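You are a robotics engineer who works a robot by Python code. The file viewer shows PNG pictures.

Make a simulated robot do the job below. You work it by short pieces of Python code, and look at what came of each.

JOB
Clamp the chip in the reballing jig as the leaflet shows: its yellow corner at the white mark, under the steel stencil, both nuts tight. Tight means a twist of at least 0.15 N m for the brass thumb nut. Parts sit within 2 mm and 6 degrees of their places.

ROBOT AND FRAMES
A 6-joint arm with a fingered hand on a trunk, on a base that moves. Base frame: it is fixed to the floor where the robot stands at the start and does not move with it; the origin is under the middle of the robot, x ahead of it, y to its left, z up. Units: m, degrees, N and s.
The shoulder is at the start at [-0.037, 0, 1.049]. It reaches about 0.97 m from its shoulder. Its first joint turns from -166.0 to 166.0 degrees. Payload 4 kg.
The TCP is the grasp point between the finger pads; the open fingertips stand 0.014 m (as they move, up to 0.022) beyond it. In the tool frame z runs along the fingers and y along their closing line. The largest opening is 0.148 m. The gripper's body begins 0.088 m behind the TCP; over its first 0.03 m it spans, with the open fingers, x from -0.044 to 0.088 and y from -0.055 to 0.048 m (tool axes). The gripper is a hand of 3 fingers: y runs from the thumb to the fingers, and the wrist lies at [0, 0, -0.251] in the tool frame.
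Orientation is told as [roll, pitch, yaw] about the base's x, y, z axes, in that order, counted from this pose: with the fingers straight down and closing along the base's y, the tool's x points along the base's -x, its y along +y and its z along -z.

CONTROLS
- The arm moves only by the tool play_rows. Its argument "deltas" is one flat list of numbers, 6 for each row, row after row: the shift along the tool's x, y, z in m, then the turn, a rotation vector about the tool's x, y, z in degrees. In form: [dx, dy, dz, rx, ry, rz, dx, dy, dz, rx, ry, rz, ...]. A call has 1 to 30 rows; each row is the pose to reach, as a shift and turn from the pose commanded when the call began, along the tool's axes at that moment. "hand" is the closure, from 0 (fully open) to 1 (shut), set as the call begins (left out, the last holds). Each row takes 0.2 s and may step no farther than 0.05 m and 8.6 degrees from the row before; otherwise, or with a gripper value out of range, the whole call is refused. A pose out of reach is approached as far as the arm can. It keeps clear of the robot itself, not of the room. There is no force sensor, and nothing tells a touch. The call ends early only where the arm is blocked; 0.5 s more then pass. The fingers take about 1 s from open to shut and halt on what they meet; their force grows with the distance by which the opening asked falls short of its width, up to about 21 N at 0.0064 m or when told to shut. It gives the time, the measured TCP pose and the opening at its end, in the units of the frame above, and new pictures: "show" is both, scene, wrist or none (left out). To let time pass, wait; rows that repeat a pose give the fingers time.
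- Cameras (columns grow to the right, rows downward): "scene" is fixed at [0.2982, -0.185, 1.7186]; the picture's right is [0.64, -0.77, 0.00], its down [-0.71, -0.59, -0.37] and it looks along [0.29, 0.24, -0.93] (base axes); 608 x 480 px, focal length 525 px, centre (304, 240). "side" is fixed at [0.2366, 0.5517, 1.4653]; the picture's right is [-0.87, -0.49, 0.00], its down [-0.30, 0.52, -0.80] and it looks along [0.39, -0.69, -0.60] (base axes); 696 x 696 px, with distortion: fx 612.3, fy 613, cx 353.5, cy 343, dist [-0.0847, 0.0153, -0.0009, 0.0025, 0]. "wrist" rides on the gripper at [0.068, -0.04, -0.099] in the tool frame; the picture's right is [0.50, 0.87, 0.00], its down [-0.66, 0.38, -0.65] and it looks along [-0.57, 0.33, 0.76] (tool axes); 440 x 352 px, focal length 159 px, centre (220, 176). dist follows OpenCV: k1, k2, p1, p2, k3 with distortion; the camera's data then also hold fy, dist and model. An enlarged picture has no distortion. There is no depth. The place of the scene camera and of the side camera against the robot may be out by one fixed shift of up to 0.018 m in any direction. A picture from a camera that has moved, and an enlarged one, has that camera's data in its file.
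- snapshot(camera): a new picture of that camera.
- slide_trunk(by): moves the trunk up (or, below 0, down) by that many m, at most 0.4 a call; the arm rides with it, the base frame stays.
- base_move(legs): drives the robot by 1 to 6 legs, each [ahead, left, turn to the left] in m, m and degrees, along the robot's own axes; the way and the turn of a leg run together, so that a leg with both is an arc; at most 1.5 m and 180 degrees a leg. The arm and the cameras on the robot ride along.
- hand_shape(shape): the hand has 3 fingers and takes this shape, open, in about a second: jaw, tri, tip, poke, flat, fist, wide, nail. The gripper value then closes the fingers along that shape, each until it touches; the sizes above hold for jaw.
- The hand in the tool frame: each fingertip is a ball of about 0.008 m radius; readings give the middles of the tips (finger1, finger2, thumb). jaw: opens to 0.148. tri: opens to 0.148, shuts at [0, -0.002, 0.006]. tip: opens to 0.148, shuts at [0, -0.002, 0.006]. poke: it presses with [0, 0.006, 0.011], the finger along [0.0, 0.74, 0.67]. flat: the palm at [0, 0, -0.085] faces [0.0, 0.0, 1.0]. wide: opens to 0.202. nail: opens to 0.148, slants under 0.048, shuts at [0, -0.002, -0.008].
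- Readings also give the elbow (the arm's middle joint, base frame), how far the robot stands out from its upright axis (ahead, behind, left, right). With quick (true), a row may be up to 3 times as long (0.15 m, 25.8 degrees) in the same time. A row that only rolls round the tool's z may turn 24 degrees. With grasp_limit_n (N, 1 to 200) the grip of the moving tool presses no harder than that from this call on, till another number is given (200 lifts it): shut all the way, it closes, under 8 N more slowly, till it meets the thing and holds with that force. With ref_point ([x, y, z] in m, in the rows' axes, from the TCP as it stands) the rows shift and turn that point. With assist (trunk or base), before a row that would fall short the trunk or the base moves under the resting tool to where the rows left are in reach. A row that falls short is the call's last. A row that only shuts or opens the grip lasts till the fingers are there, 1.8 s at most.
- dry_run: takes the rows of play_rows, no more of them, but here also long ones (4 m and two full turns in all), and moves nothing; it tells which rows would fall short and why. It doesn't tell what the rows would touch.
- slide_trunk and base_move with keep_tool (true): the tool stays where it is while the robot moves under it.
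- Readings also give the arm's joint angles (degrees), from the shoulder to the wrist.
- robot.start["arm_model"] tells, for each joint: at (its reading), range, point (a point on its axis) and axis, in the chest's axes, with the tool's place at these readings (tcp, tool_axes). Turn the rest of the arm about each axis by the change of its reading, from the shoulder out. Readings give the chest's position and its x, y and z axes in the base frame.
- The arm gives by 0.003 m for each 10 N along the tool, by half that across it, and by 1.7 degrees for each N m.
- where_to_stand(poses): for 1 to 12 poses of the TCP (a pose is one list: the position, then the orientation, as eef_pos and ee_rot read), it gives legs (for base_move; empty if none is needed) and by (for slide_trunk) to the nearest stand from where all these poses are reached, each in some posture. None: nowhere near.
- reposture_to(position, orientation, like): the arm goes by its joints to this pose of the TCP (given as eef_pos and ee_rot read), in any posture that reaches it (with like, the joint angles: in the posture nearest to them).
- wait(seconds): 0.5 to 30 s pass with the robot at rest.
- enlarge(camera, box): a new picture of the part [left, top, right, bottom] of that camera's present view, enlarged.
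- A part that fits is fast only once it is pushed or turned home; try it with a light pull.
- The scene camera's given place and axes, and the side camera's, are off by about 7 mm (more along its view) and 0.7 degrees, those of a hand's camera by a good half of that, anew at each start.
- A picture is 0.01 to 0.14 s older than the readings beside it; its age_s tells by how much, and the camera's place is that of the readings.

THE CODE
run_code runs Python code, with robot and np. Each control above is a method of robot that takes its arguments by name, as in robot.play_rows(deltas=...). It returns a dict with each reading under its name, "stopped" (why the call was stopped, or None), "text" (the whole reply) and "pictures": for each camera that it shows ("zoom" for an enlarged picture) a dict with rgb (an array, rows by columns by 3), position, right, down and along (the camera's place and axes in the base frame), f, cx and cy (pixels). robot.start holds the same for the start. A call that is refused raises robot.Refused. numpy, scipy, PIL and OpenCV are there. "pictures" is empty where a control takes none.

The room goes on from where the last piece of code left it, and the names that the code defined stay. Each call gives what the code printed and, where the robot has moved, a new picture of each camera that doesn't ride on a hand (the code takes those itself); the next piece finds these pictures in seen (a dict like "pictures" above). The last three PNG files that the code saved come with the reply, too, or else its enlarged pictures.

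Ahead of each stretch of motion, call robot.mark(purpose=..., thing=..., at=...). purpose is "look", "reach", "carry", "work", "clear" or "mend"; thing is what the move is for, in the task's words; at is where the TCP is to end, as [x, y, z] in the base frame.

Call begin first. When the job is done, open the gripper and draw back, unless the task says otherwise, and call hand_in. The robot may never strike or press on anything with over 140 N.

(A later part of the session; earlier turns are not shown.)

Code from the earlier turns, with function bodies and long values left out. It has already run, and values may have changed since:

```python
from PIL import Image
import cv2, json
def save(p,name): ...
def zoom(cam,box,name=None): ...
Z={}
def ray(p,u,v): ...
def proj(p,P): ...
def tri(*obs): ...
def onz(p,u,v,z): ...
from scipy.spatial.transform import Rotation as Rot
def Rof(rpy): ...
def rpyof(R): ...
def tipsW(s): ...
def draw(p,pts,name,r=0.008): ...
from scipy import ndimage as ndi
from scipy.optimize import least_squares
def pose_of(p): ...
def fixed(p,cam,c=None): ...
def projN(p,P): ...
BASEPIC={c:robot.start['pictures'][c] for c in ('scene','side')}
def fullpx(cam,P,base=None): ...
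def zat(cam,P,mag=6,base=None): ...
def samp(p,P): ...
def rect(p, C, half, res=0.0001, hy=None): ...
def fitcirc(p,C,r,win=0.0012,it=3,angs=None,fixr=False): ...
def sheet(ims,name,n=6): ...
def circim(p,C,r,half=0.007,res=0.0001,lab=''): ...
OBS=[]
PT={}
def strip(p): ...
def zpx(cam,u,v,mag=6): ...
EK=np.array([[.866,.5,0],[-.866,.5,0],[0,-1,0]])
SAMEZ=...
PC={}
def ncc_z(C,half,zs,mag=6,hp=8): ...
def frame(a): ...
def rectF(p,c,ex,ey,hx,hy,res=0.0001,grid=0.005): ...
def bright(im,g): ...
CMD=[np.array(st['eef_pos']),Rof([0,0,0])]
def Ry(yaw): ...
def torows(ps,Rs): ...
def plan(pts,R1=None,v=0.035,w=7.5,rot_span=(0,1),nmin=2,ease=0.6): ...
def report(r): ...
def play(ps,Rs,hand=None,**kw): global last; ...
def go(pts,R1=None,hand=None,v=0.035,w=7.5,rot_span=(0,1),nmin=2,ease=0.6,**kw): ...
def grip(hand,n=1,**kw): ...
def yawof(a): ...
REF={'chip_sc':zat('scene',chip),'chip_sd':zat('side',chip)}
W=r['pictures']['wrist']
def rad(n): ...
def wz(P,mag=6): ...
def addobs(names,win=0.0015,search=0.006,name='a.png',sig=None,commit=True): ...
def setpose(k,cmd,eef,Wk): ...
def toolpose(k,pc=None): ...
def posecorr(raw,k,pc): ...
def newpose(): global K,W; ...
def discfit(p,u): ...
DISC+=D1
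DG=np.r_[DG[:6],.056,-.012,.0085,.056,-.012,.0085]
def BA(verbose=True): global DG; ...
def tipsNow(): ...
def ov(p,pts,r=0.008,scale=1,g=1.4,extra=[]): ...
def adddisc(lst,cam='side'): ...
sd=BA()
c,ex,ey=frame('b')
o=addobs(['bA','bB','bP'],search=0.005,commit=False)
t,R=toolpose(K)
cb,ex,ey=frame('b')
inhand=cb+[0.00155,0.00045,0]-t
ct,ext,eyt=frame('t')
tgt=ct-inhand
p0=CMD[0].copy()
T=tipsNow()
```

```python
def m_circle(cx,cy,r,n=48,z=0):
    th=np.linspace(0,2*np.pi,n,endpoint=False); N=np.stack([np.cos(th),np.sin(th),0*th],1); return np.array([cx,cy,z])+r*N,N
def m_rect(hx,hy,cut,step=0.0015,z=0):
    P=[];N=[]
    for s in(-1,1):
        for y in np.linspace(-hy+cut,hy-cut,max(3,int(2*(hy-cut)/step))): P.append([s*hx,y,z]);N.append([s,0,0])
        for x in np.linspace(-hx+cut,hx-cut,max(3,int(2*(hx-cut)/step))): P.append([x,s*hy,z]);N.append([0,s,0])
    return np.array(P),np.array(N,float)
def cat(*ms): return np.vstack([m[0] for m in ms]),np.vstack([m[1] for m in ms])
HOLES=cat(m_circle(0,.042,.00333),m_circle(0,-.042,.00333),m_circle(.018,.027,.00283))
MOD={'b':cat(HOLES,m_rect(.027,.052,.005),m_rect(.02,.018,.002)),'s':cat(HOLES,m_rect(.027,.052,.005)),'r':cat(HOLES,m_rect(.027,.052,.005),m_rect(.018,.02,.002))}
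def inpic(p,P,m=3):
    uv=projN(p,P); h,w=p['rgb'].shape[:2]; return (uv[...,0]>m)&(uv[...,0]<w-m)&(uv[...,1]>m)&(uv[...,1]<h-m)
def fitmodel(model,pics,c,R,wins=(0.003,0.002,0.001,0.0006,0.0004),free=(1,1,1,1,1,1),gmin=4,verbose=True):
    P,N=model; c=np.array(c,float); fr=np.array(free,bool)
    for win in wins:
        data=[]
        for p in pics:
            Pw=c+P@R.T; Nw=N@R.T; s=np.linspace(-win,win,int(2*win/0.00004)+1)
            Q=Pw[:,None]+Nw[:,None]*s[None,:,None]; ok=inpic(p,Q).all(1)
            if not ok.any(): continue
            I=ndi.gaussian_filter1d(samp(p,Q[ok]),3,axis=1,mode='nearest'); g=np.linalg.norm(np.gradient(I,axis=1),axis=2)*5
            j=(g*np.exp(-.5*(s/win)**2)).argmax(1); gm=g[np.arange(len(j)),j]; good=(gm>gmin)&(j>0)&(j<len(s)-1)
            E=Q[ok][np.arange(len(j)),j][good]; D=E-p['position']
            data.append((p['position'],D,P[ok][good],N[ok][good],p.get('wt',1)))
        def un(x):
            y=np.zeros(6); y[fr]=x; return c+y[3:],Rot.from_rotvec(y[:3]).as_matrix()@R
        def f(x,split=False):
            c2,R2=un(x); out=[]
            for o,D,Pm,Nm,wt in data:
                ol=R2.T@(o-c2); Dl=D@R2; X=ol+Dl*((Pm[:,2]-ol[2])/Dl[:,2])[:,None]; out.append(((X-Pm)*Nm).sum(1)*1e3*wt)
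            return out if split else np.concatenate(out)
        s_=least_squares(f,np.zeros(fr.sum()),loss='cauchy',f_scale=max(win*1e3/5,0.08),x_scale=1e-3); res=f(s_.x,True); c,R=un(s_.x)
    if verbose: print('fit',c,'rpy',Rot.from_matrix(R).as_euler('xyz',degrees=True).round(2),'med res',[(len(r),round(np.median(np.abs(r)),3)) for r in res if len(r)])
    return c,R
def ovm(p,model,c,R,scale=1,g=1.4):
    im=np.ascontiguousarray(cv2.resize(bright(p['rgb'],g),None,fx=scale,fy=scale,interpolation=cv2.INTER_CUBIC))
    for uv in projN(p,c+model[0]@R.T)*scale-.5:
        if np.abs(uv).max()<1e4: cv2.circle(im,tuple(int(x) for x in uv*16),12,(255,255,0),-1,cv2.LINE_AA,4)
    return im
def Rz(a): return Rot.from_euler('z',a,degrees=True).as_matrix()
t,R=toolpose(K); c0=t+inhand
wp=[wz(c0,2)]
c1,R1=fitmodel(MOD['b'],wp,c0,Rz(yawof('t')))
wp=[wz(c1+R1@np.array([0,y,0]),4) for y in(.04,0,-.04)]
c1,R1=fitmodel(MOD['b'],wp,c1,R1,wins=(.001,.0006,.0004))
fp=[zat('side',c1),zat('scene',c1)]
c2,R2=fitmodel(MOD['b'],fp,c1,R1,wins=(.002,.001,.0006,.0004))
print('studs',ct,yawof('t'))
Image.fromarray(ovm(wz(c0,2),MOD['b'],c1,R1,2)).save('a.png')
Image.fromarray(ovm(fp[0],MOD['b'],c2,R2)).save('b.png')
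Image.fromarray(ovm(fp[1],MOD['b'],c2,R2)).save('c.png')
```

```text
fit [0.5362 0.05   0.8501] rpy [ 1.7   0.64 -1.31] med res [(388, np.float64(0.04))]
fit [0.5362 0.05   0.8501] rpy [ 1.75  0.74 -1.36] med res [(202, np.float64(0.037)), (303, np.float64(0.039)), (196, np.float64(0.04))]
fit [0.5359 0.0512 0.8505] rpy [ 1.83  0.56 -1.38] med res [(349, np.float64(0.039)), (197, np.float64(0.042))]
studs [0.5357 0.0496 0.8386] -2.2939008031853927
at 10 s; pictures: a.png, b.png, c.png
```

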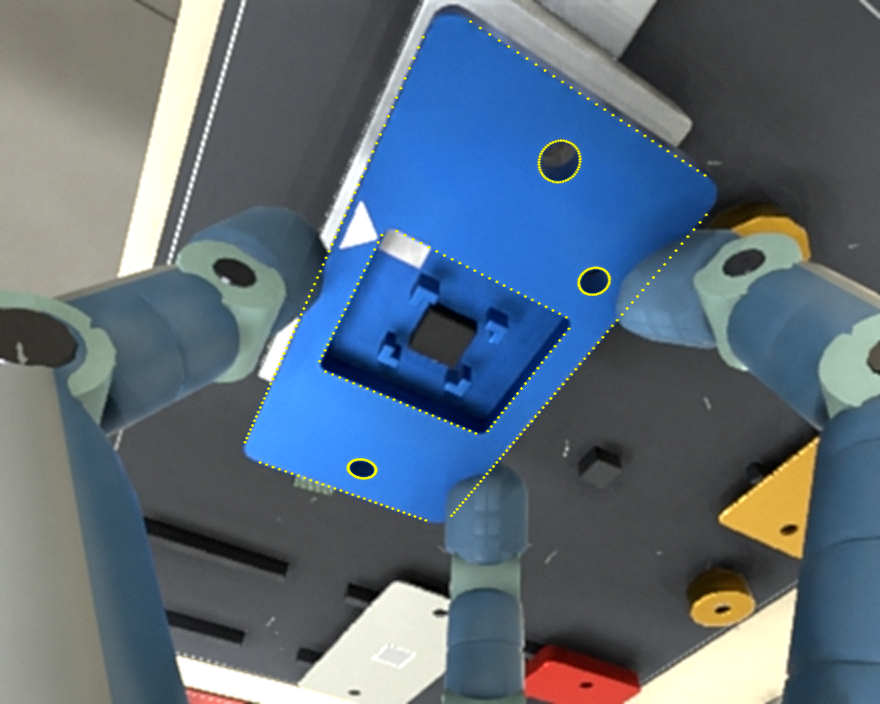

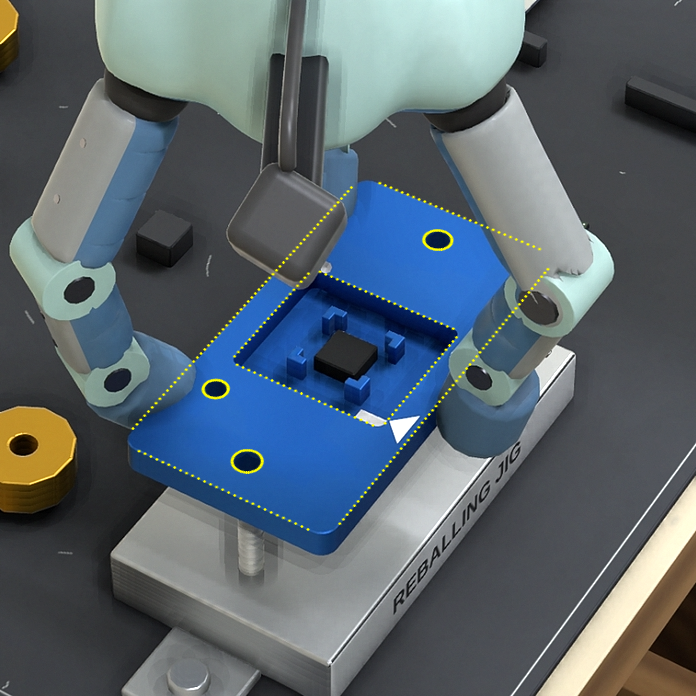

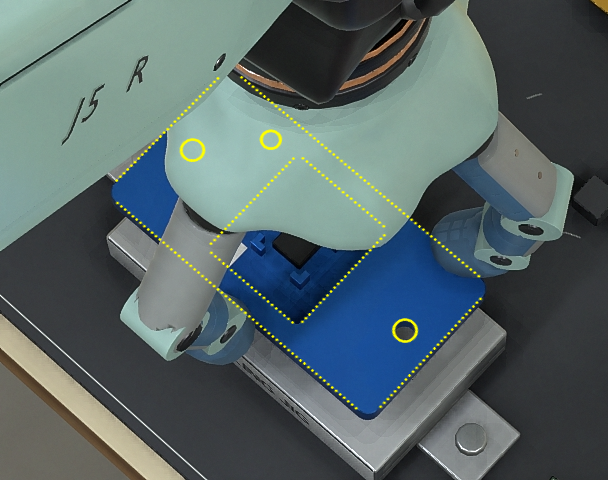

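```python
o=addobs(['n2','gB','sB','sP'],search=0.002,sig=1.0)
adddisc([(0,0)])
def correct(c,R,cw,Rw):
    # tool command that takes a held thing from (c,R) to (cw,Rw)
    D=Rw@R.T; return cw+D@(CMD[0]-c),D@CMD[1]
cw=ct.copy(); cw[2]=ct[2]+0.0066+0.002
p,Rn=correct(c2,R2,cw,Rz(yawof('t'))); print(p-CMD[0],rpyof(Rn))
r=go([p],Rn,nmin=2)
newpose()
def platepose(k,c,R,wrist=True):
    fp=[zat('side',c),zat('scene',c)]
    c2,R2=fitmodel(MOD[k],fp,c,R,wins=(.002,.001,.0006,.0004))
    if wrist:
        wp=[wz(c2+R2@np.array([0,y,0]),4) for y in(.04,0,-.04)]
        fitmodel(MOD[k],wp,c2,R2,wins=(.002,.001,.0006,.0004))
    ct,ext,eyt=frame('t')
    for n,y in(('tA',.042),('tB',-.042)): print('  hole-stud',n,(c2+R2@np.array([0,y,0])-PT[n])*1e3)
    Image.fromarray(ovm(fp[0],MOD[k],c2,R2)).save('b.png')
    return c2,R2
c2,R2=platepose('b',cw,Rz(yawof('t')))
Image.fromarray(cv2.resize(bright(wz(PT['tA'],6)['rgb'],1.5),None,fx=2,fy=2)).save('c.png')
```

```text
n2 [-0.2552 -0.7554  0.    ] 3.16 0.048
gB [-0.4624 -0.7619  0.    ] 3.23 0.033
sB [ 0.5224 -1.4968  0.    ] 3.23 0.04
sP [-1.9237 -2.2446  0.    ] 2.78 0.111
disc 0 0 [215.055  -24.5983]
[-0.0003 -0.0016 -0.0032] [  0.5923  -1.8214 -93.21  ]
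t 10.7 pos [0.5457, 0.0481, 0.8536] rot [0.5, -1.7, -93.1] w 0.0658 stopped None | meas-cmd mm [-0.2641  1.7796  2.1017] deg [0.13 0.09 0.11]
   tips [[0.0315, 0.0191, 0.0053], [-0.0324, 0.0203, 0.005], [-0.0007, -0.0433, 0.0065]] j [-5.6, 34.2, 0.0, 84.1, -3.6, 51.3, 10.9]
fit [0.5348 0.0493 0.8468] rpy [-0.22  0.06 -2.2 ] med res [(330, np.float64(0.04)), (195, np.float64(0.042))]
fit [0.5355 0.0489 0.8466] rpy [-0.19  0.23 -2.21] med res [(197, np.float64(0.036)), (305, np.float64(0.037)), (195, np.float64(0.04))]
  hole-stud tA [-0.8984 -0.2219  8.0543]
  hole-stud tB [-0.7682 -0.3664  8.36  ]
at 11 s; pictures: scene, side, a.png, b.png, c.png
```

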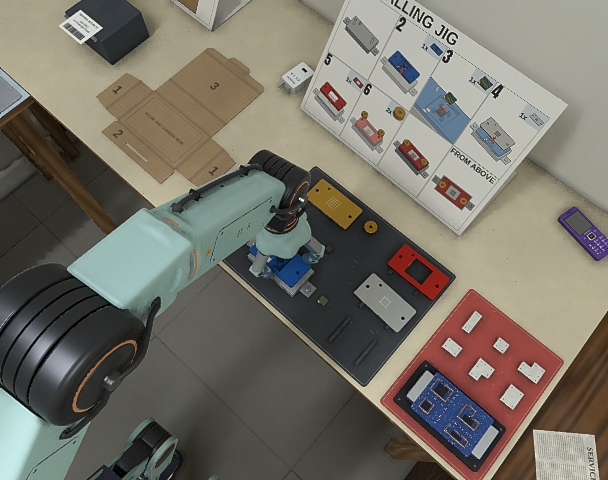

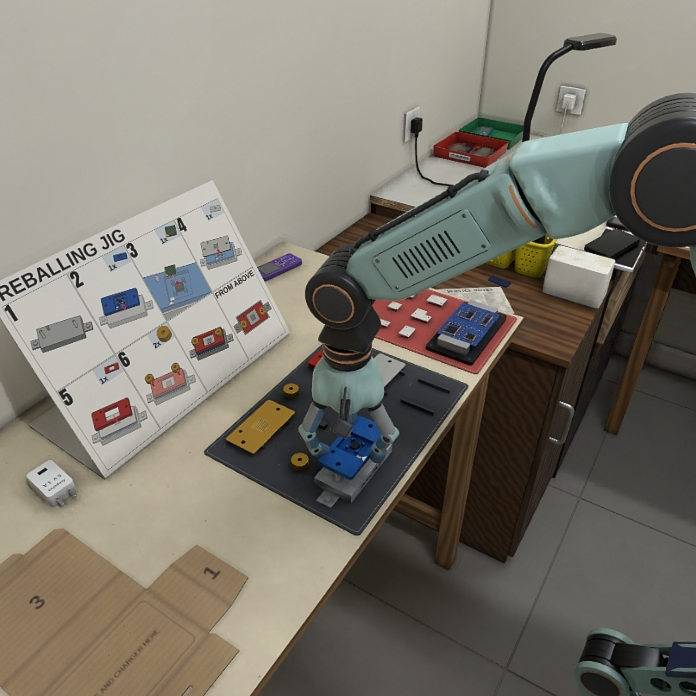

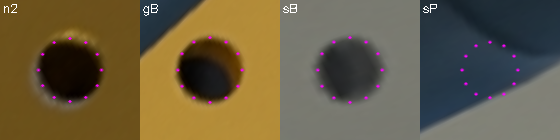

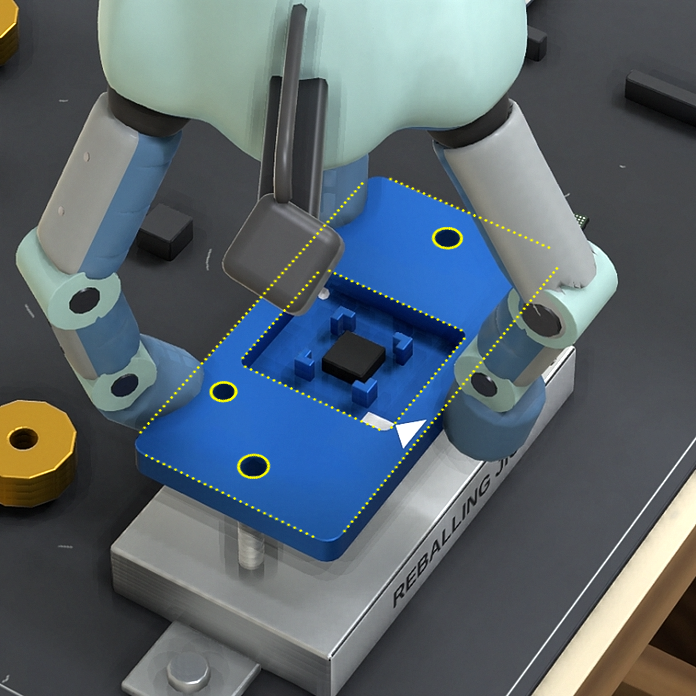

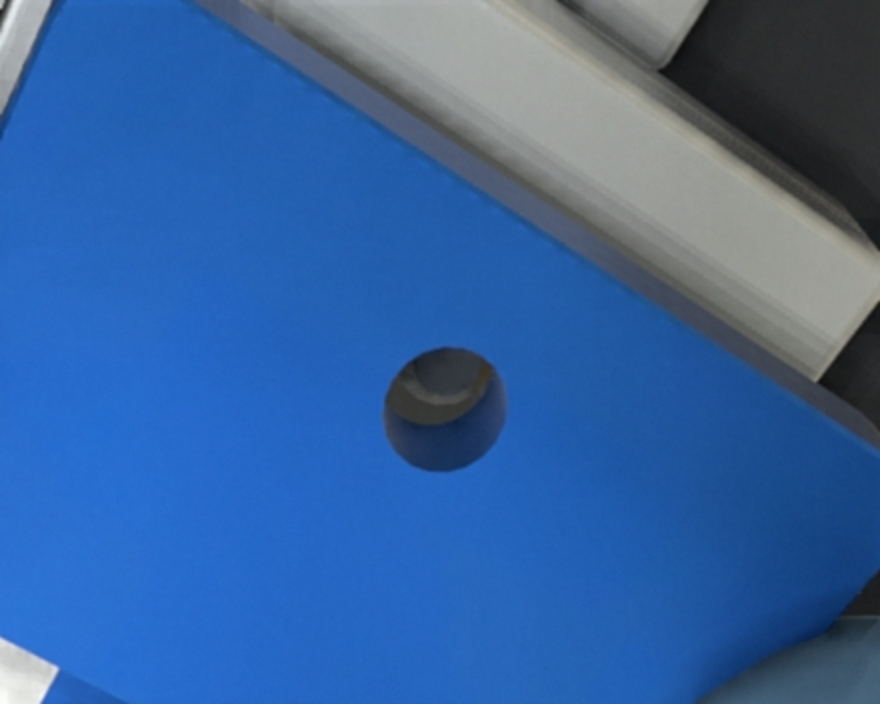

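```python
OBS[:]=[o for o in OBS if not(o['n']=='sP' and o['pose']==5)]; DISC[:]=[d for d in DISC if d['pose']!=5]
p0=CMD[0]+[0.0008,0.0003,0]
ps=[p0+[0,0,-d] for d in(0.0005,0.002,0.004,0.007,0.011,0.015,0.019,0.0225,0.0248)]
r=play(ps,[CMD[1]]*len(ps))
newpose()
c2,R2=platepose('b',c2+[.0008,.0003,-.0248],R2)
Image.fromarray(ov(wz(c2,2),tipsNow(),scale=2)).save('c.png')
```

```text
t 13.0 pos [0.5467, 0.0471, 0.8307] rot [0.9, -1.3, -93.1] w 0.0658 stopped None | meas-cmd mm [-0.0641  0.4796  4.0017] deg [ 0.5  -0.34  0.12]
   tips [[0.0315, 0.0182, 0.0041], [-0.0334, 0.0198, 0.005], [-0.0002, -0.044, 0.0062]] j [-5.3, 36.2, 0.0, 84.3, -3.1, 48.7, 10.4]
fit [0.5354 0.05   0.8218] rpy [-0.82 -1.01 -2.01] med res [(150, np.float64(0.096)), (141, np.float64(0.095))]
fit [0.5355 0.0489 0.8241] rpy [ 1.04 -0.34 -2.  ] med res [(180, np.float64(0.028)), (294, np.float64(0.029)), (200, np.float64(0.025))]
  hole-stud tA [ -0.4514   0.5266 -17.3594]
  hole-stud tB [ -0.0654   0.3807 -16.1683]
at 13 s; pictures: scene, side, b.png, c.png
```

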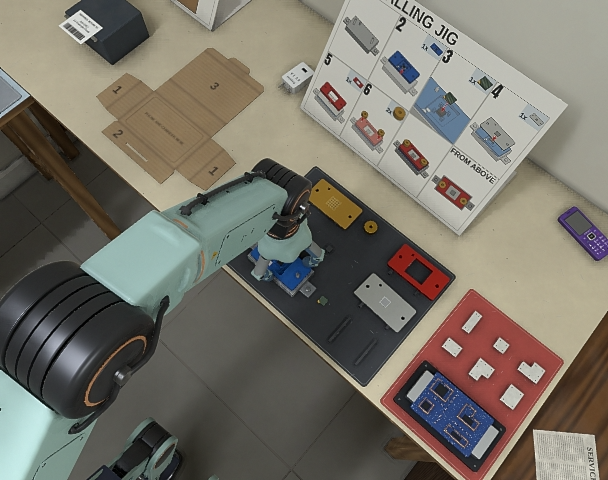

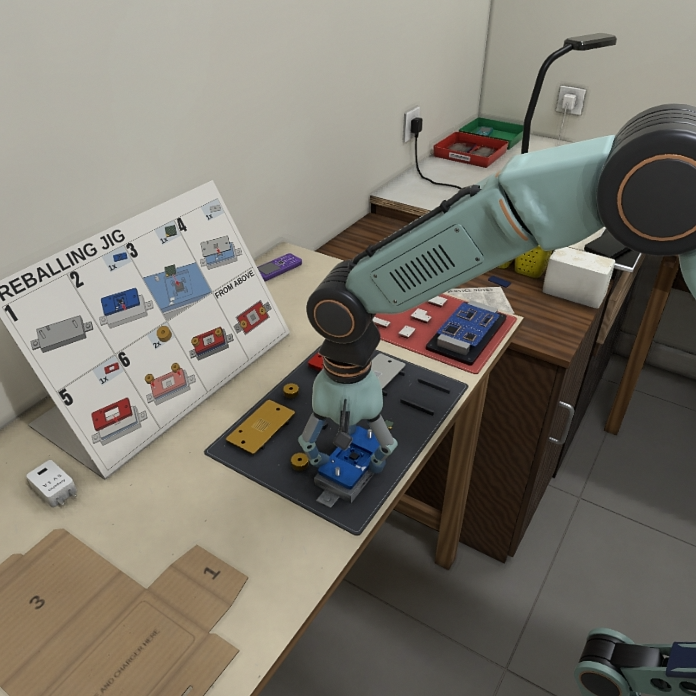

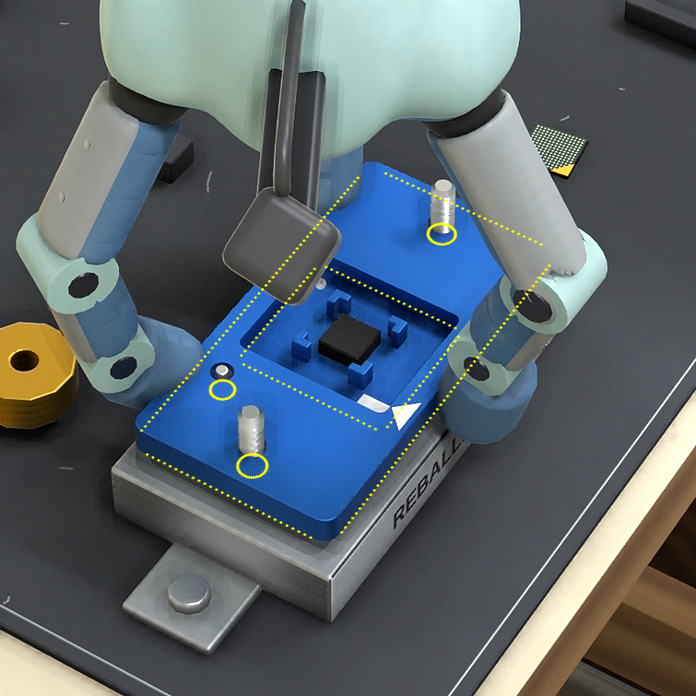

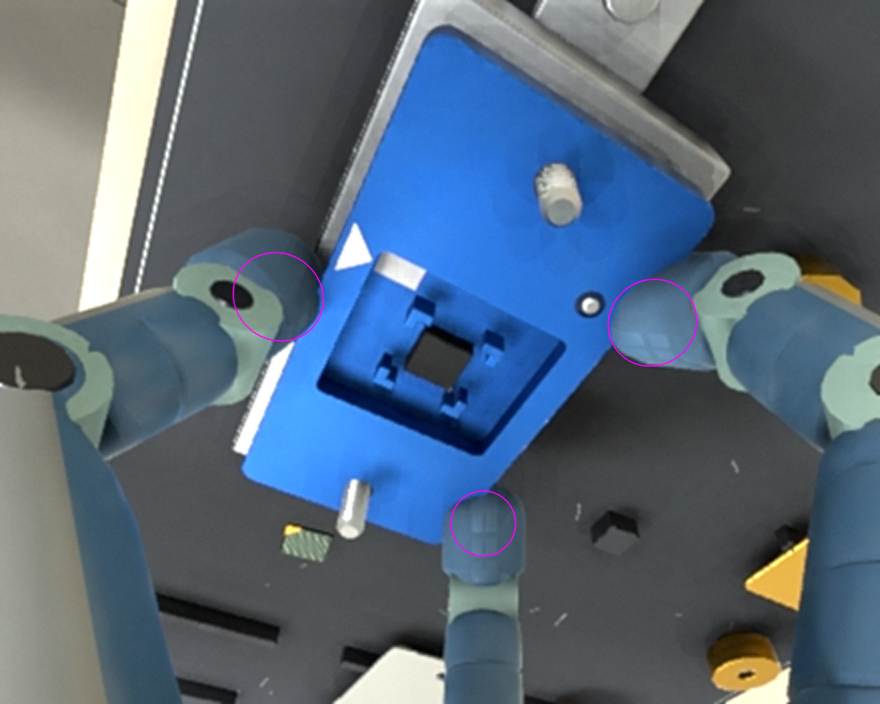

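```python
ZM=PT['bA'][2]-0.0138
chipc,_=tri((fixed(Z['sc_blue'],'scene'),139.5,53.5),(fixed(Z['sd_blue'],'side'),153.5,515.5)); print(chipc)
up=np.array([chipc[0]+0.004,chipc[1]+0.02,0.875])
robot.mark(purpose='clear',thing='blue nest plate',at=[float(x) for x in up])
r=play([CMD[0]+[0,0,0.0015]]*2,[CMD[1]]*2,hand=1-0.085/0.148)
p0=CMD[0].copy()
r=go([p0+[0,0,0.022],p0+[-0.002,-0.02,0.042],up],Ry(-90+4.6),v=0.025,rot_span=(0.3,1))
newpose()
cb=ct.copy(); cb[2]=0.8206
cB,RB=platepose('b',cb,Rz(yawof('t')),wrist=False)
```

```text
[ 0.5342 -0.0521  0.7992]
t 14.0 pos [0.547, 0.0456, 0.8302] rot [0.6, -1.7, -93.1] w 0.0896 stopped None | meas-cmd mm [ 0.2359 -1.0204  2.0017] deg [ 0.12 -0.01  0.11]
   tips [[0.0485, 0.0273, 0.0054], [-0.0449, 0.0263, 0.0062], [0.0002, -0.0519, 0.006]] j [-5.3, 36.3, 0.0, 84.4, -3.6, 48.7, 10.7]
t 15.7 pos [0.5373, -0.0313, 0.875] rot [0.1, 0.2, -85.4] w 0.0857 stopped None | meas-cmd mm [-0.8625  0.7713 -0.    ] deg [ 0.21 -0.08 -0.  ]
   tips [[0.0444, 0.0266, 0.0064], [-0.045, 0.0254, 0.0064], [-0.0004, -0.0512, 0.007]] j [3.4, 31.2, 0.0, 85.4, 1.0, 52.9, -8.5]
fit [0.5355 0.0495 0.8212] rpy [-0.03 -0.01 -2.21] med res [(404, np.float64(0.081)), (33, np.float64(0.173))]
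  hole-stud tA [ -0.24    -0.0446 -17.409 ]
  hole-stud tB [ -0.1173  -0.1895 -17.3817]
at 16 s; pictures: scene, side, b.png
```

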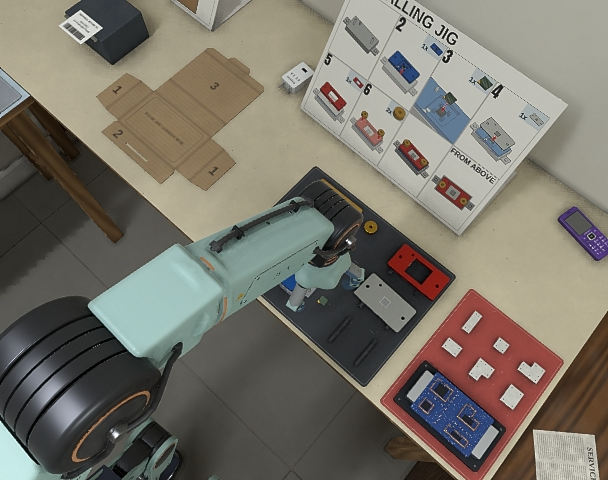

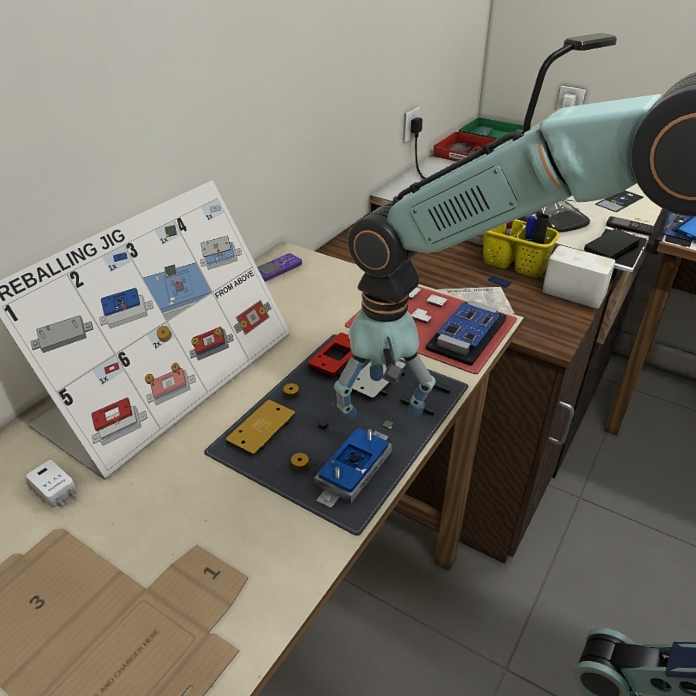

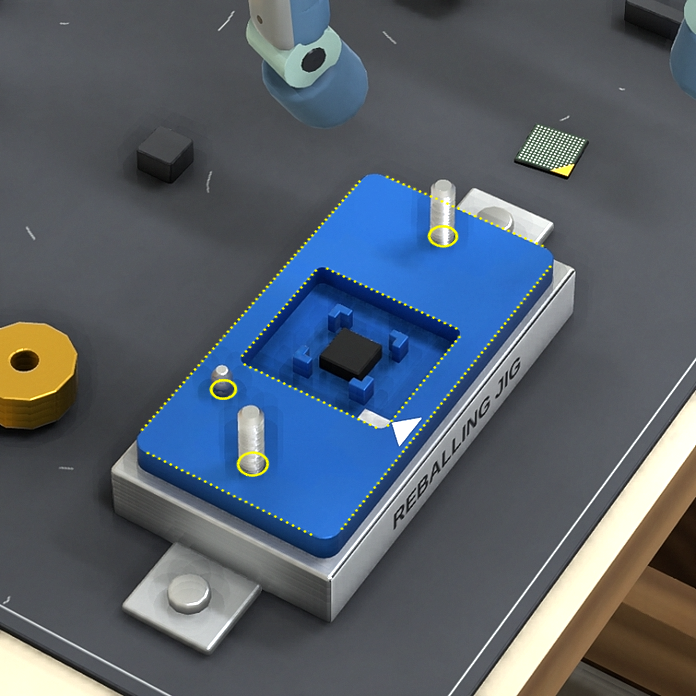

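```python
o=addobs(['sA','sB','sP','rA','n2','gB'],search=0.002,sig=1.0,commit=False)
MOD['c']=m_rect(.0073,.0073,.0008,step=.0006)
pcs=[fixed(REF['chip_sc']['raw'],'scene'),fixed(REF['chip_sd']['raw'],'side')]
hov=np.array([chipc[0]+0.0015,chipc[1],0.835])
robot.mark(purpose='reach',thing='chip',at=[float(hov[0]),float(hov[1]),0.81])
r=robot.hand_shape(shape='nail'); print(r['text']); last=r
r=go([hov],hand=1-0.030/0.148,v=0.012)
print(r['text'])
newpose(); T=tipsNow()
Image.fromarray(ov(zat('side',hov,6),T)).save('b.png')
Image.fromarray(ov(wz(hov,2),T,scale=2)).save('c.png')
```

```text
sA [-0.5373 -0.113   0.    ] 3.21 0.027
sB [-0.3678  0.109   0.    ] 3.21 0.048
sP [-0.5667  0.024   0.    ] 2.75 0.041
rA [-1.2209  0.3276  0.    ] 3.24 0.032
n2 [-1.6161 -0.0174  0.    ] 3.13 0.081
gB [-0.3895 -2.7468  0.    ] 3.63 0.115
t: 16.6
eef_pos: [0.5376, -0.031, 0.8748]
ee_rot: [0.1, 0.1, -85.4]
grip_width: 0.143
shape: nail
fingertips: [[0.0714, 0.0417, 0.0059], [-0.0697, 0.0411, 0.0052], [0.0003, -0.0819, 0.0052]]
joint angles: [3.3, 31.3, 0.0, 85.4, 0.9, 52.9, -8.3]
elbow: [0.2374, -0.0121, 1.299]
trunk travel left (down, up): [-0.2, 0.117]
robot x, y, heading: [0.0015, 0.0014, -0.1]
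stands out: [0.597, 0.309, 0.359, 0.26]
chest position: [-0.0675, 0.0002, 1.0551]
chest axes: [[0.9839, 0.0, -0.1789], [0.0, 1.0, 0.0], [0.1789, 0.0, 0.9839]]
t 18.1 pos [0.5365, -0.0531, 0.8352] rot [0.0, 0.1, -85.4] w 0.0681 stopped None | meas-cmd mm [ 0.8375 -1.0287  0.2   ] deg [0.1  0.01 0.  ]
   tips [[0.033, 0.0195, -0.0009], [-0.0289, 0.0157, -0.0055], [0.0001, -0.0471, 0.0059]] j [5.4, 34.8, 0.0, 86.4, 1.5, 48.6, -10.9]
t: 18.1
eef_pos: [0.5365, -0.0531, 0.8352]
ee_rot: [0.0, 0.1, -85.4]
grip_width: 0.0681
shape: nail
fingertips: [[0.033, 0.0195, -0.0009], [-0.0289, 0.0157, -0.0055], [0.0001, -0.0471, 0.0059]]
joint angles: [5.4, 34.8, 0.0, 86.4, 1.5, 48.6, -10.9]
elbow: [0.254, -0.0239, 1.2894]
joints allow a turn about the tool's z of: [180.0, -160.0]
trunk travel left (down, up): [-0.2, 0.117]
robot x, y, heading: [0.0015, 0.0014, -0.1]
stands out: [0.59, 0.309, 0.359, 0.26]
chest position: [-0.0672, 0.0001, 1.0551]
chest axes: [[0.9838, 0.0, -0.1791], [0.0, 1.0, 0.0001], [0.1791, -0.0001, 0.9838]]
at 19 s; pictures: scene, side, a.png, b.png, c.png
```

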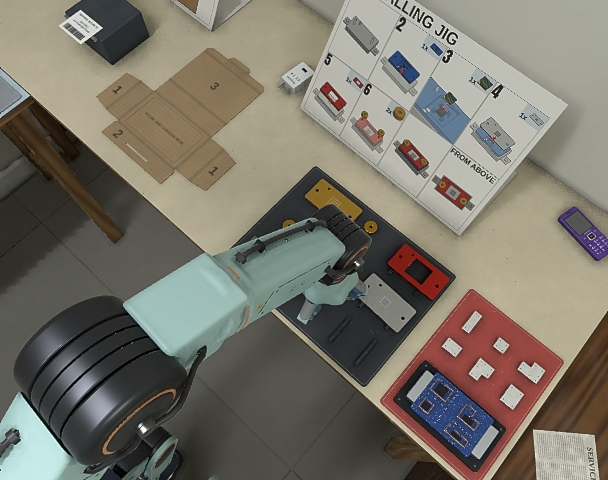

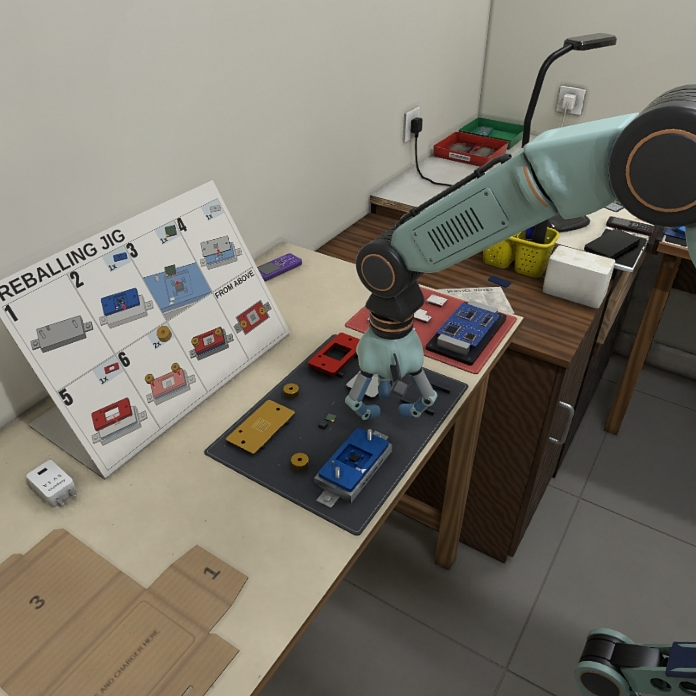

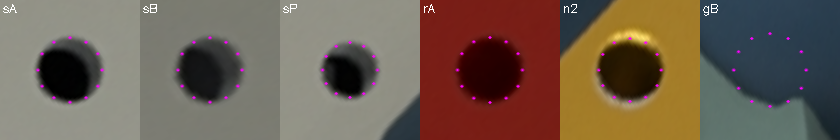

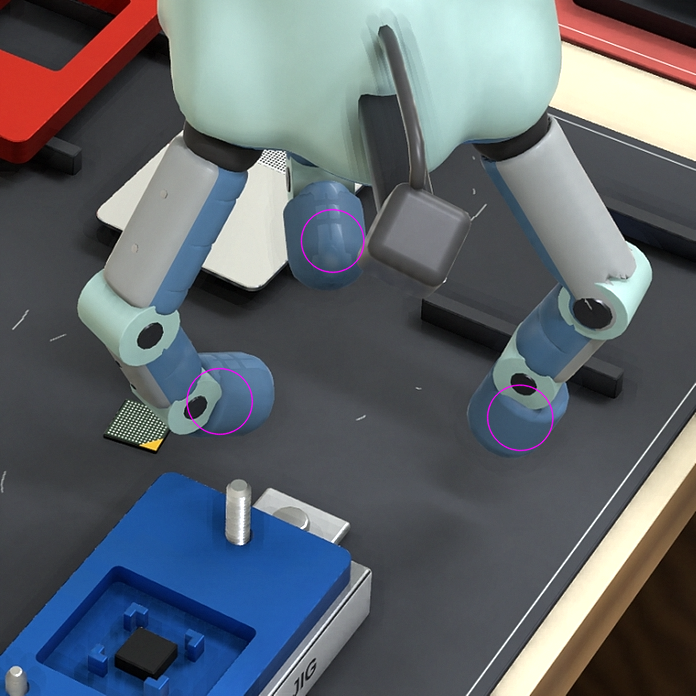

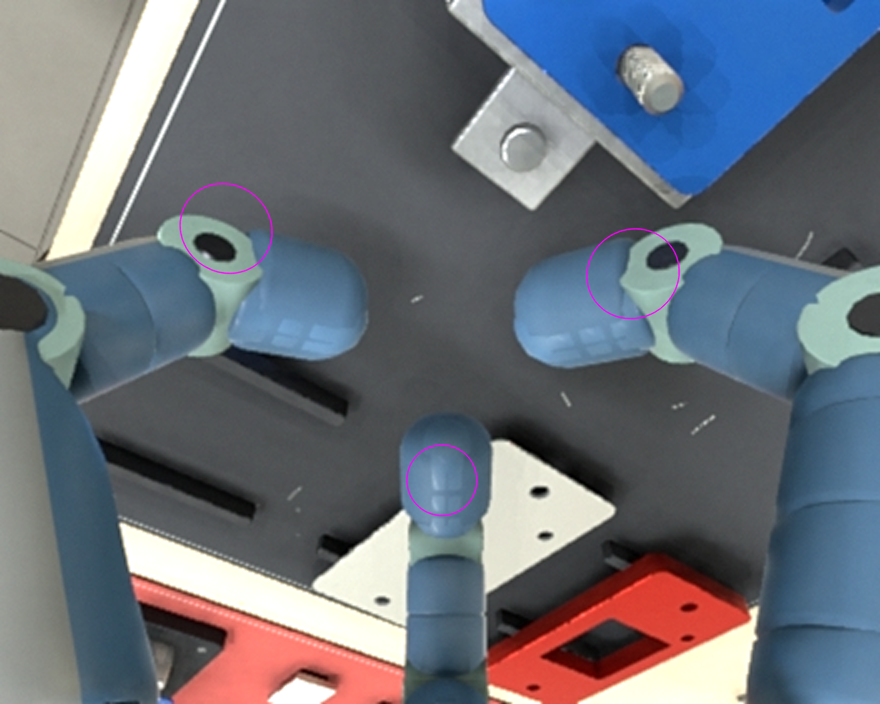

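```python
zs=zoom('side',[295,360,411,476],'a.png')
zc=zoom('scene',[280,220,400,330],'b.png')
r=robot.snapshot(camera='wrist'); Image.fromarray(r['pictures']['wrist']['rgb']).resize((880,704),Image.LANCZOS).save('c.png'); print(r['pictures']['wrist']['position'],r['pictures']['wrist']['age_s'])
```

```text
[0.4924 0.0133 0.9339] 0.044
at 19 s; pictures: a.png, b.png, c.png
```

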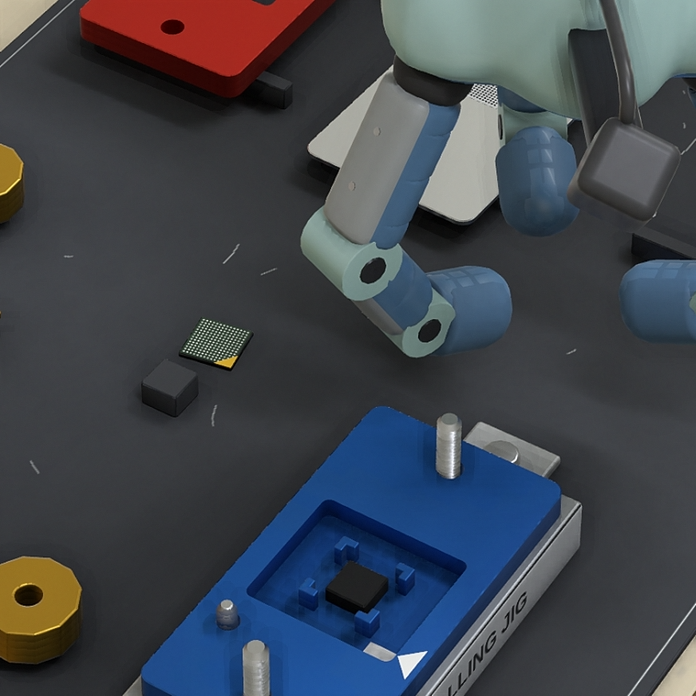

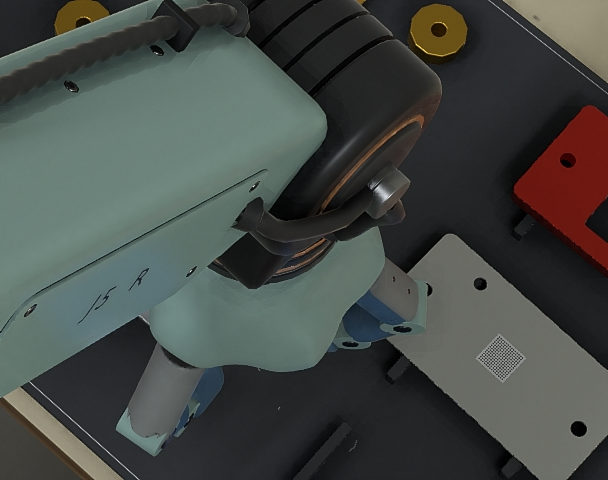

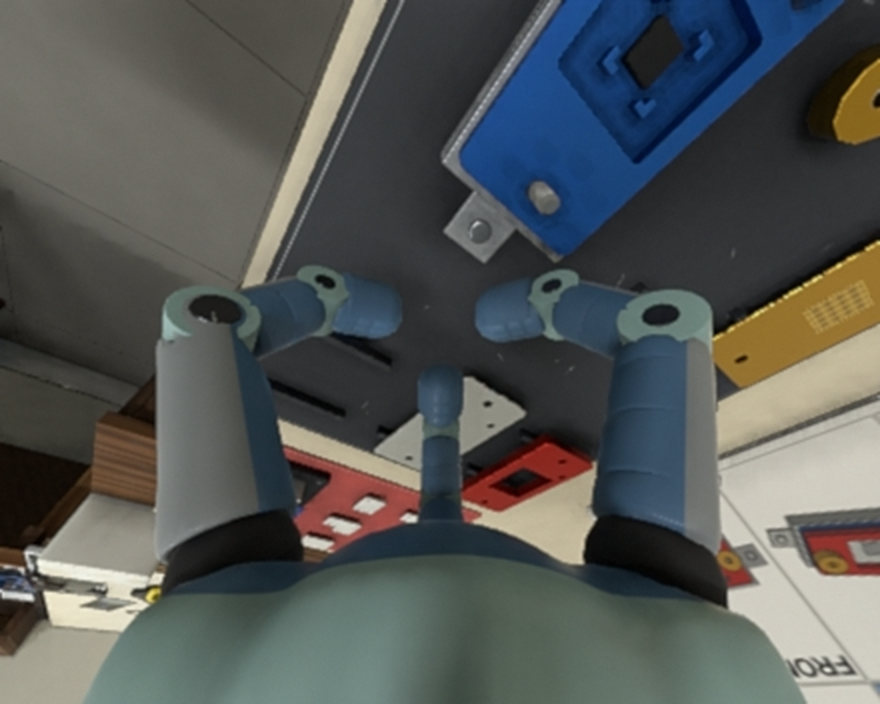

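```python
OBS.extend([x for x in o if x['n'] in('sA','sB','sP','rA')])
print(robot.dry_run(deltas=[0,0,0,0,0,0])['text'])
# chip model from the start pictures
c_,R_=fitmodel(MOD['c'],pcs,chipc+[0,0,.0008],Rz(4.6),wins=(.001,.0006,.0004),free=(0,0,1,1,1,1)); print('mat',ZM)
pz=fixed(zs,'side'); ZC=ZM+0.0013
cn=onz(pz,216,343,ZC); cube=onz(pz,170,376,ZM+0.0076); print(cn,cube)
p=zat('side',cn); X=np.array([1.,0,0]);Y=np.array([0,1.,0])
sheet([bright(rectF(p,cn,X,Y,.02,.035,0.00007),1.8)],'a.png',1)
for n in('sA','sB','rA','rB','n1','n2','gA','gB'):
    C2,r2,res=fitcirc(zat('side',PT[n]),PT[n],rad(n),win=.001); print(n,(C2-PT[n])*1e3,round(res,3))
newpose()
zs2=zoom('side',[335,345,451,461],'b.png')
Image.fromarray(cv2.resize(bright(zoom('wrist',[140,110,300,238])['rgb'],1.4),None,fx=2,fy=2,interpolation=cv2.INTER_CUBIC)).save('c.png')
```

```text
every row is in reach
fingertips at the last pose, as now bent (base frame): [[0.546, -0.031, 0.844], [0.55, -0.072, 0.844], [0.511, -0.054, 0.844]]
fit [ 0.5337 -0.0522  0.7991] rpy [0.   0.   4.97] med res [(84, np.float64(0.094)), (84, np.float64(0.069))]
mat 0.7988315673259674
[ 0.6176 -0.0204  0.8001] [0.6179 0.0012 0.8064]
sA [0.645  0.1529 0.    ] 0.099
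sB [-0.5048 -0.4489  0.    ] 0.156
rA [-0.0441  0.0411  0.    ] 0.031
rB [-0.0373  0.0289  0.    ] 0.035
n1 [0.021  0.0212 0.    ] 0.019
n2 [ 0.0476 -0.065   0.    ] 0.034
gA [-0.0247  0.0266  0.    ] 0.022
gB [ 0.0322 -0.003   0.    ] 0.023
at 19 s; pictures: scene, side, a.png, b.png, c.png
```

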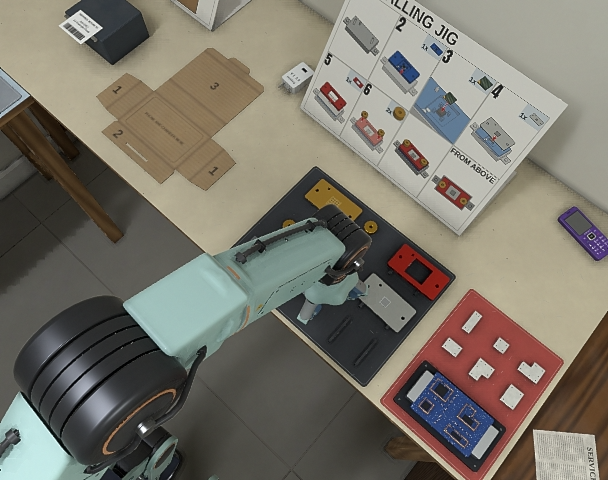

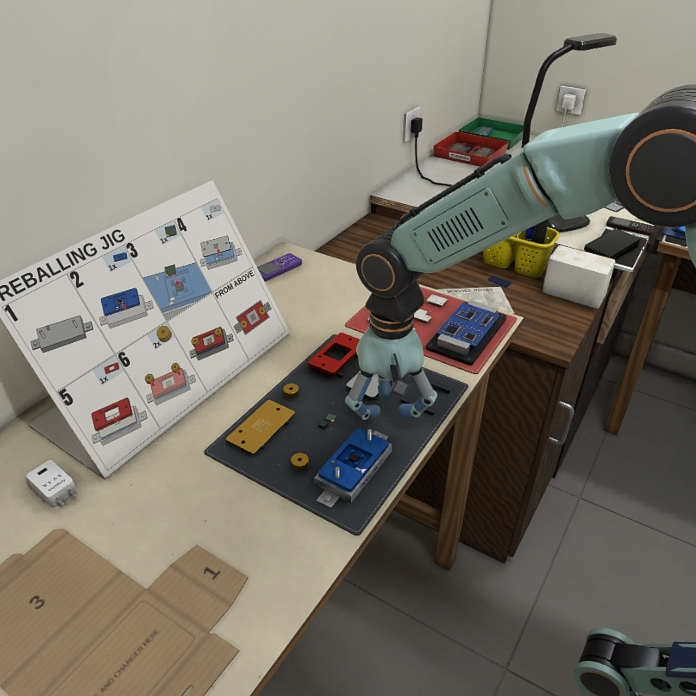

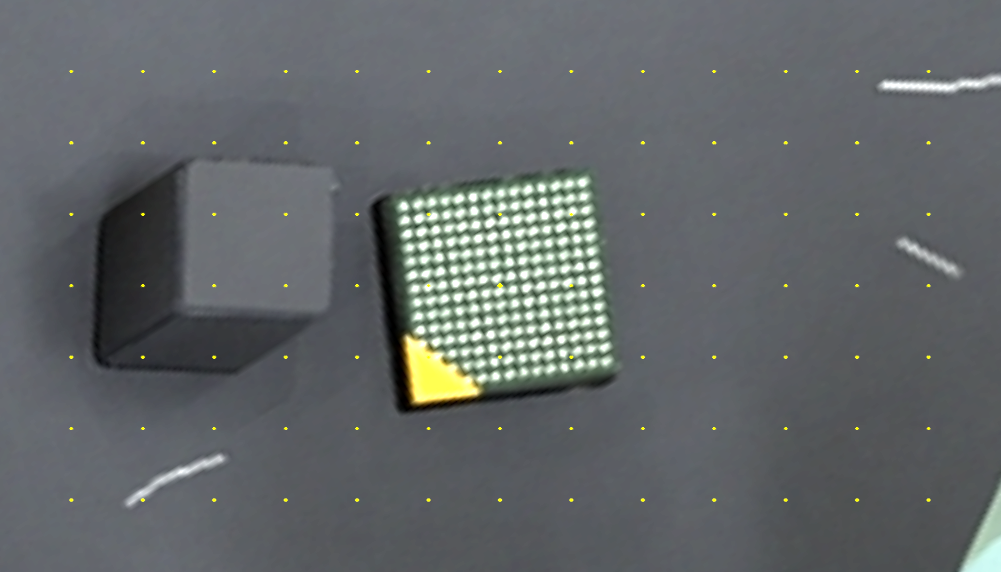

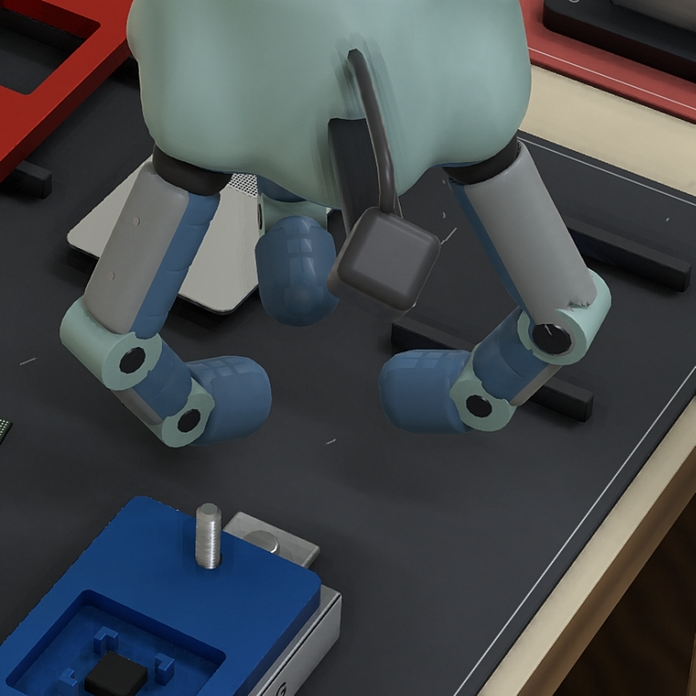

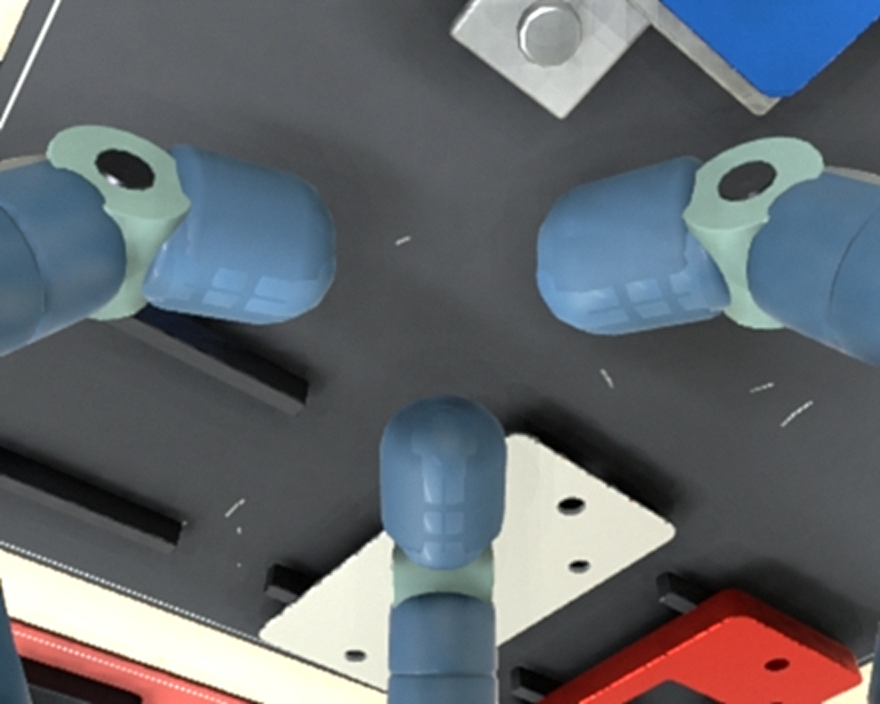

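```python
sd=BA()
t,R=toolpose(K)
ps2=fixed(zs2,'side'); zw=zoom('wrist',[140,110,300,238]); pw=fixed(posecorr(zw,K,PC[K]),'wrist')
for n,fi,a,b in[('f1 distal',0,(189,420),(747/2,181/2)),('th distal',2,(479,405),(125/2,169/2))]:
    X,e=tri((ps2,*a),(pw,*b)); x=R.T@(X-t); print(n,x,'r',x@EK[fi],e)
Wf=fixed(posecorr(W,K,PC[K]),'wrist')
for n,fi,a,b in[('f1 mid',0,(132,360),(660/2,314/2)),('th mid',2,(551,337),(208/2,309/2))]:
    X,e=tri((ps2,*a),(Wf,*b)); x=R.T@(X-t); print(n,x,'r',x@EK[fi],e)
# visual hull in each finger's own plane (by symmetry all three fingers are the same)
def mask(p):
    im=p['rgb'].astype(float); return ndi.binary_fill_holes((im[...,2]-im[...,0]>18)|(im[...,1]-im[...,0]>11))
rr=np.arange(0.0,0.06,0.0002); zz=np.arange(-0.03,0.015,0.0002); ll=np.arange(-.012,.0121,.001)
Zg,Rg,Lg=np.meshgrid(zz,rr,ll,indexing='ij'); cnt=np.zeros(Zg.shape)
for p in(ps2,pw):
    m=mask(p).astype(np.float32)
    for fi in range(3):
        e=EK[fi]; l=np.array([-e[1],e[0],0])
        for sgn in(1,-1):
            P=t+(Rg[...,None]*e+sgn*Lg[...,None]*l+Zg[...,None]*np.array([0,0,1.]))@R.T; uv=projN(p,P)-.5
            cnt+=ndi.map_coordinates(m,[uv[...,1],uv[...,0]],order=1,mode='constant',cval=1)
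H=cnt>11.3
im=(H.sum(2)/25*255).astype(np.uint8); im=np.ascontiguousarray(np.repeat(cv2.resize(im,None,fx=3,fy=3,interpolation=cv2.INTER_NEAREST)[...,None],3,2))
for a in np.arange(0,.06,.005):
    for b in np.arange(-.03,.015,.005): cv2.circle(im,(int(a/.0002*3),int((b+.03)/.0002*3)),4 if abs(b)<1e-6 else 2,(255,255,0),-1)
cv2.circle(im,(int(.024/.0002*3),int(.021/.0002*3)),int(.008/.0002*3),(255,0,255),1)
Image.fromarray(im).save('a.png')
```

```text
cost 16.2633597454395 rms obs 0.22957055042874022 disc [-0.1  0.   0.  -0.2 -0.2 -0.1  0.1 -0.   0.2  0.3 -0.1  0.1  1.   0.4 -0.1 -0.3  0.4 -0.1  0.2 -0.  -0.2  0.1  0.1  0.2 -0.  -0.   0.  -0.1  0.2
 -0.3  0.2 -0.1 -0.1 -0.2] tips [-0.3  0.2 -0.6  1.  -0.9 -1.   0.6 -0.2 -0.1  0.4] ex []
bad []
scene [ 0.1193  0.7413 -0.1083] [  2.2413 -11.9666   4.4813] sd [0.0843 0.1762 0.0679] [2.6708 1.3805 1.7453]
side [ 0.1566 -0.1879 -0.2002] [-10.22     5.0916   2.3985] sd [0.0583 0.058  0.0788] [0.9166 1.4524 1.6012]
wrist [-0.3469  0.1231 -0.4578] [-0.7653  1.2671 -2.0094] sd [0.0774 0.0728 0.0795] [0.2424 0.9275 1.1052]
dg [ 0.0666 -0.0452  0.0091  0.0781 -0.0134  0.0085  0.0658 -0.0112  0.0082  0.059  -0.0133  0.0084]
pose 1 fit-cmd/eef/cam mm [0.  0.8 0.2] [-0.1  1.3  0.3] [ 0.3 -0.8 -0.7] deg [-0.13  0.08  0.23] [0.07 0.07 0.05] [ 0.08 -0.03  0.02]
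pose 2 fit-cmd/eef/cam mm [-0.2 -1.  -0.7] [-0.1  0.3 -0.1] [-1.2 -1.5  0.1] deg [-0.19 -0.02  0.08] [0.12 0.06 0.04] [-0.02 -0.02 -0.08]
pose 5 fit-cmd/eef/cam mm [0.4 0.6 1. ] [-0.9  0.4 -0.9] [ 0.3  0.1 -0.2] deg [ 0.18 -0.02 -0.01] [-0.02 -0.01 -0.  ] [ 0.01 -0.   -0.05]
pose 8 fit-cmd/eef/cam mm [-0.1  0.5 -0.3] [ 0.8 -0.2 -0.3] [-0.4 -0.2  1.3] deg [ 0.13 -0.12 -0.01] [-0.07 -0.03 -0.01] [-0.1  -0.    0.02]
f1 distal [ 0.0424  0.0151 -0.0124] r 0.0442793903092794 [np.float64(0.00010480735252388244), np.float64(0.00010480735252404145)]
th distal [ 0.009  -0.0466 -0.0139] r 0.04660736568829506 [np.float64(0.00010768432337272638), np.float64(0.00010768432337266458)]
f1 mid [ 0.0578  0.0233 -0.0415] r 0.061660302055688884 [np.float64(0.0001550008986466511), np.float64(0.00015500089864647245)]
th mid [ 0.0118 -0.0636 -0.0453] r 0.06361920922708418 [np.float64(0.00036926669938933815), np.float64(0.0003692666993891824)]
at 19 s; pictures: a.png
```

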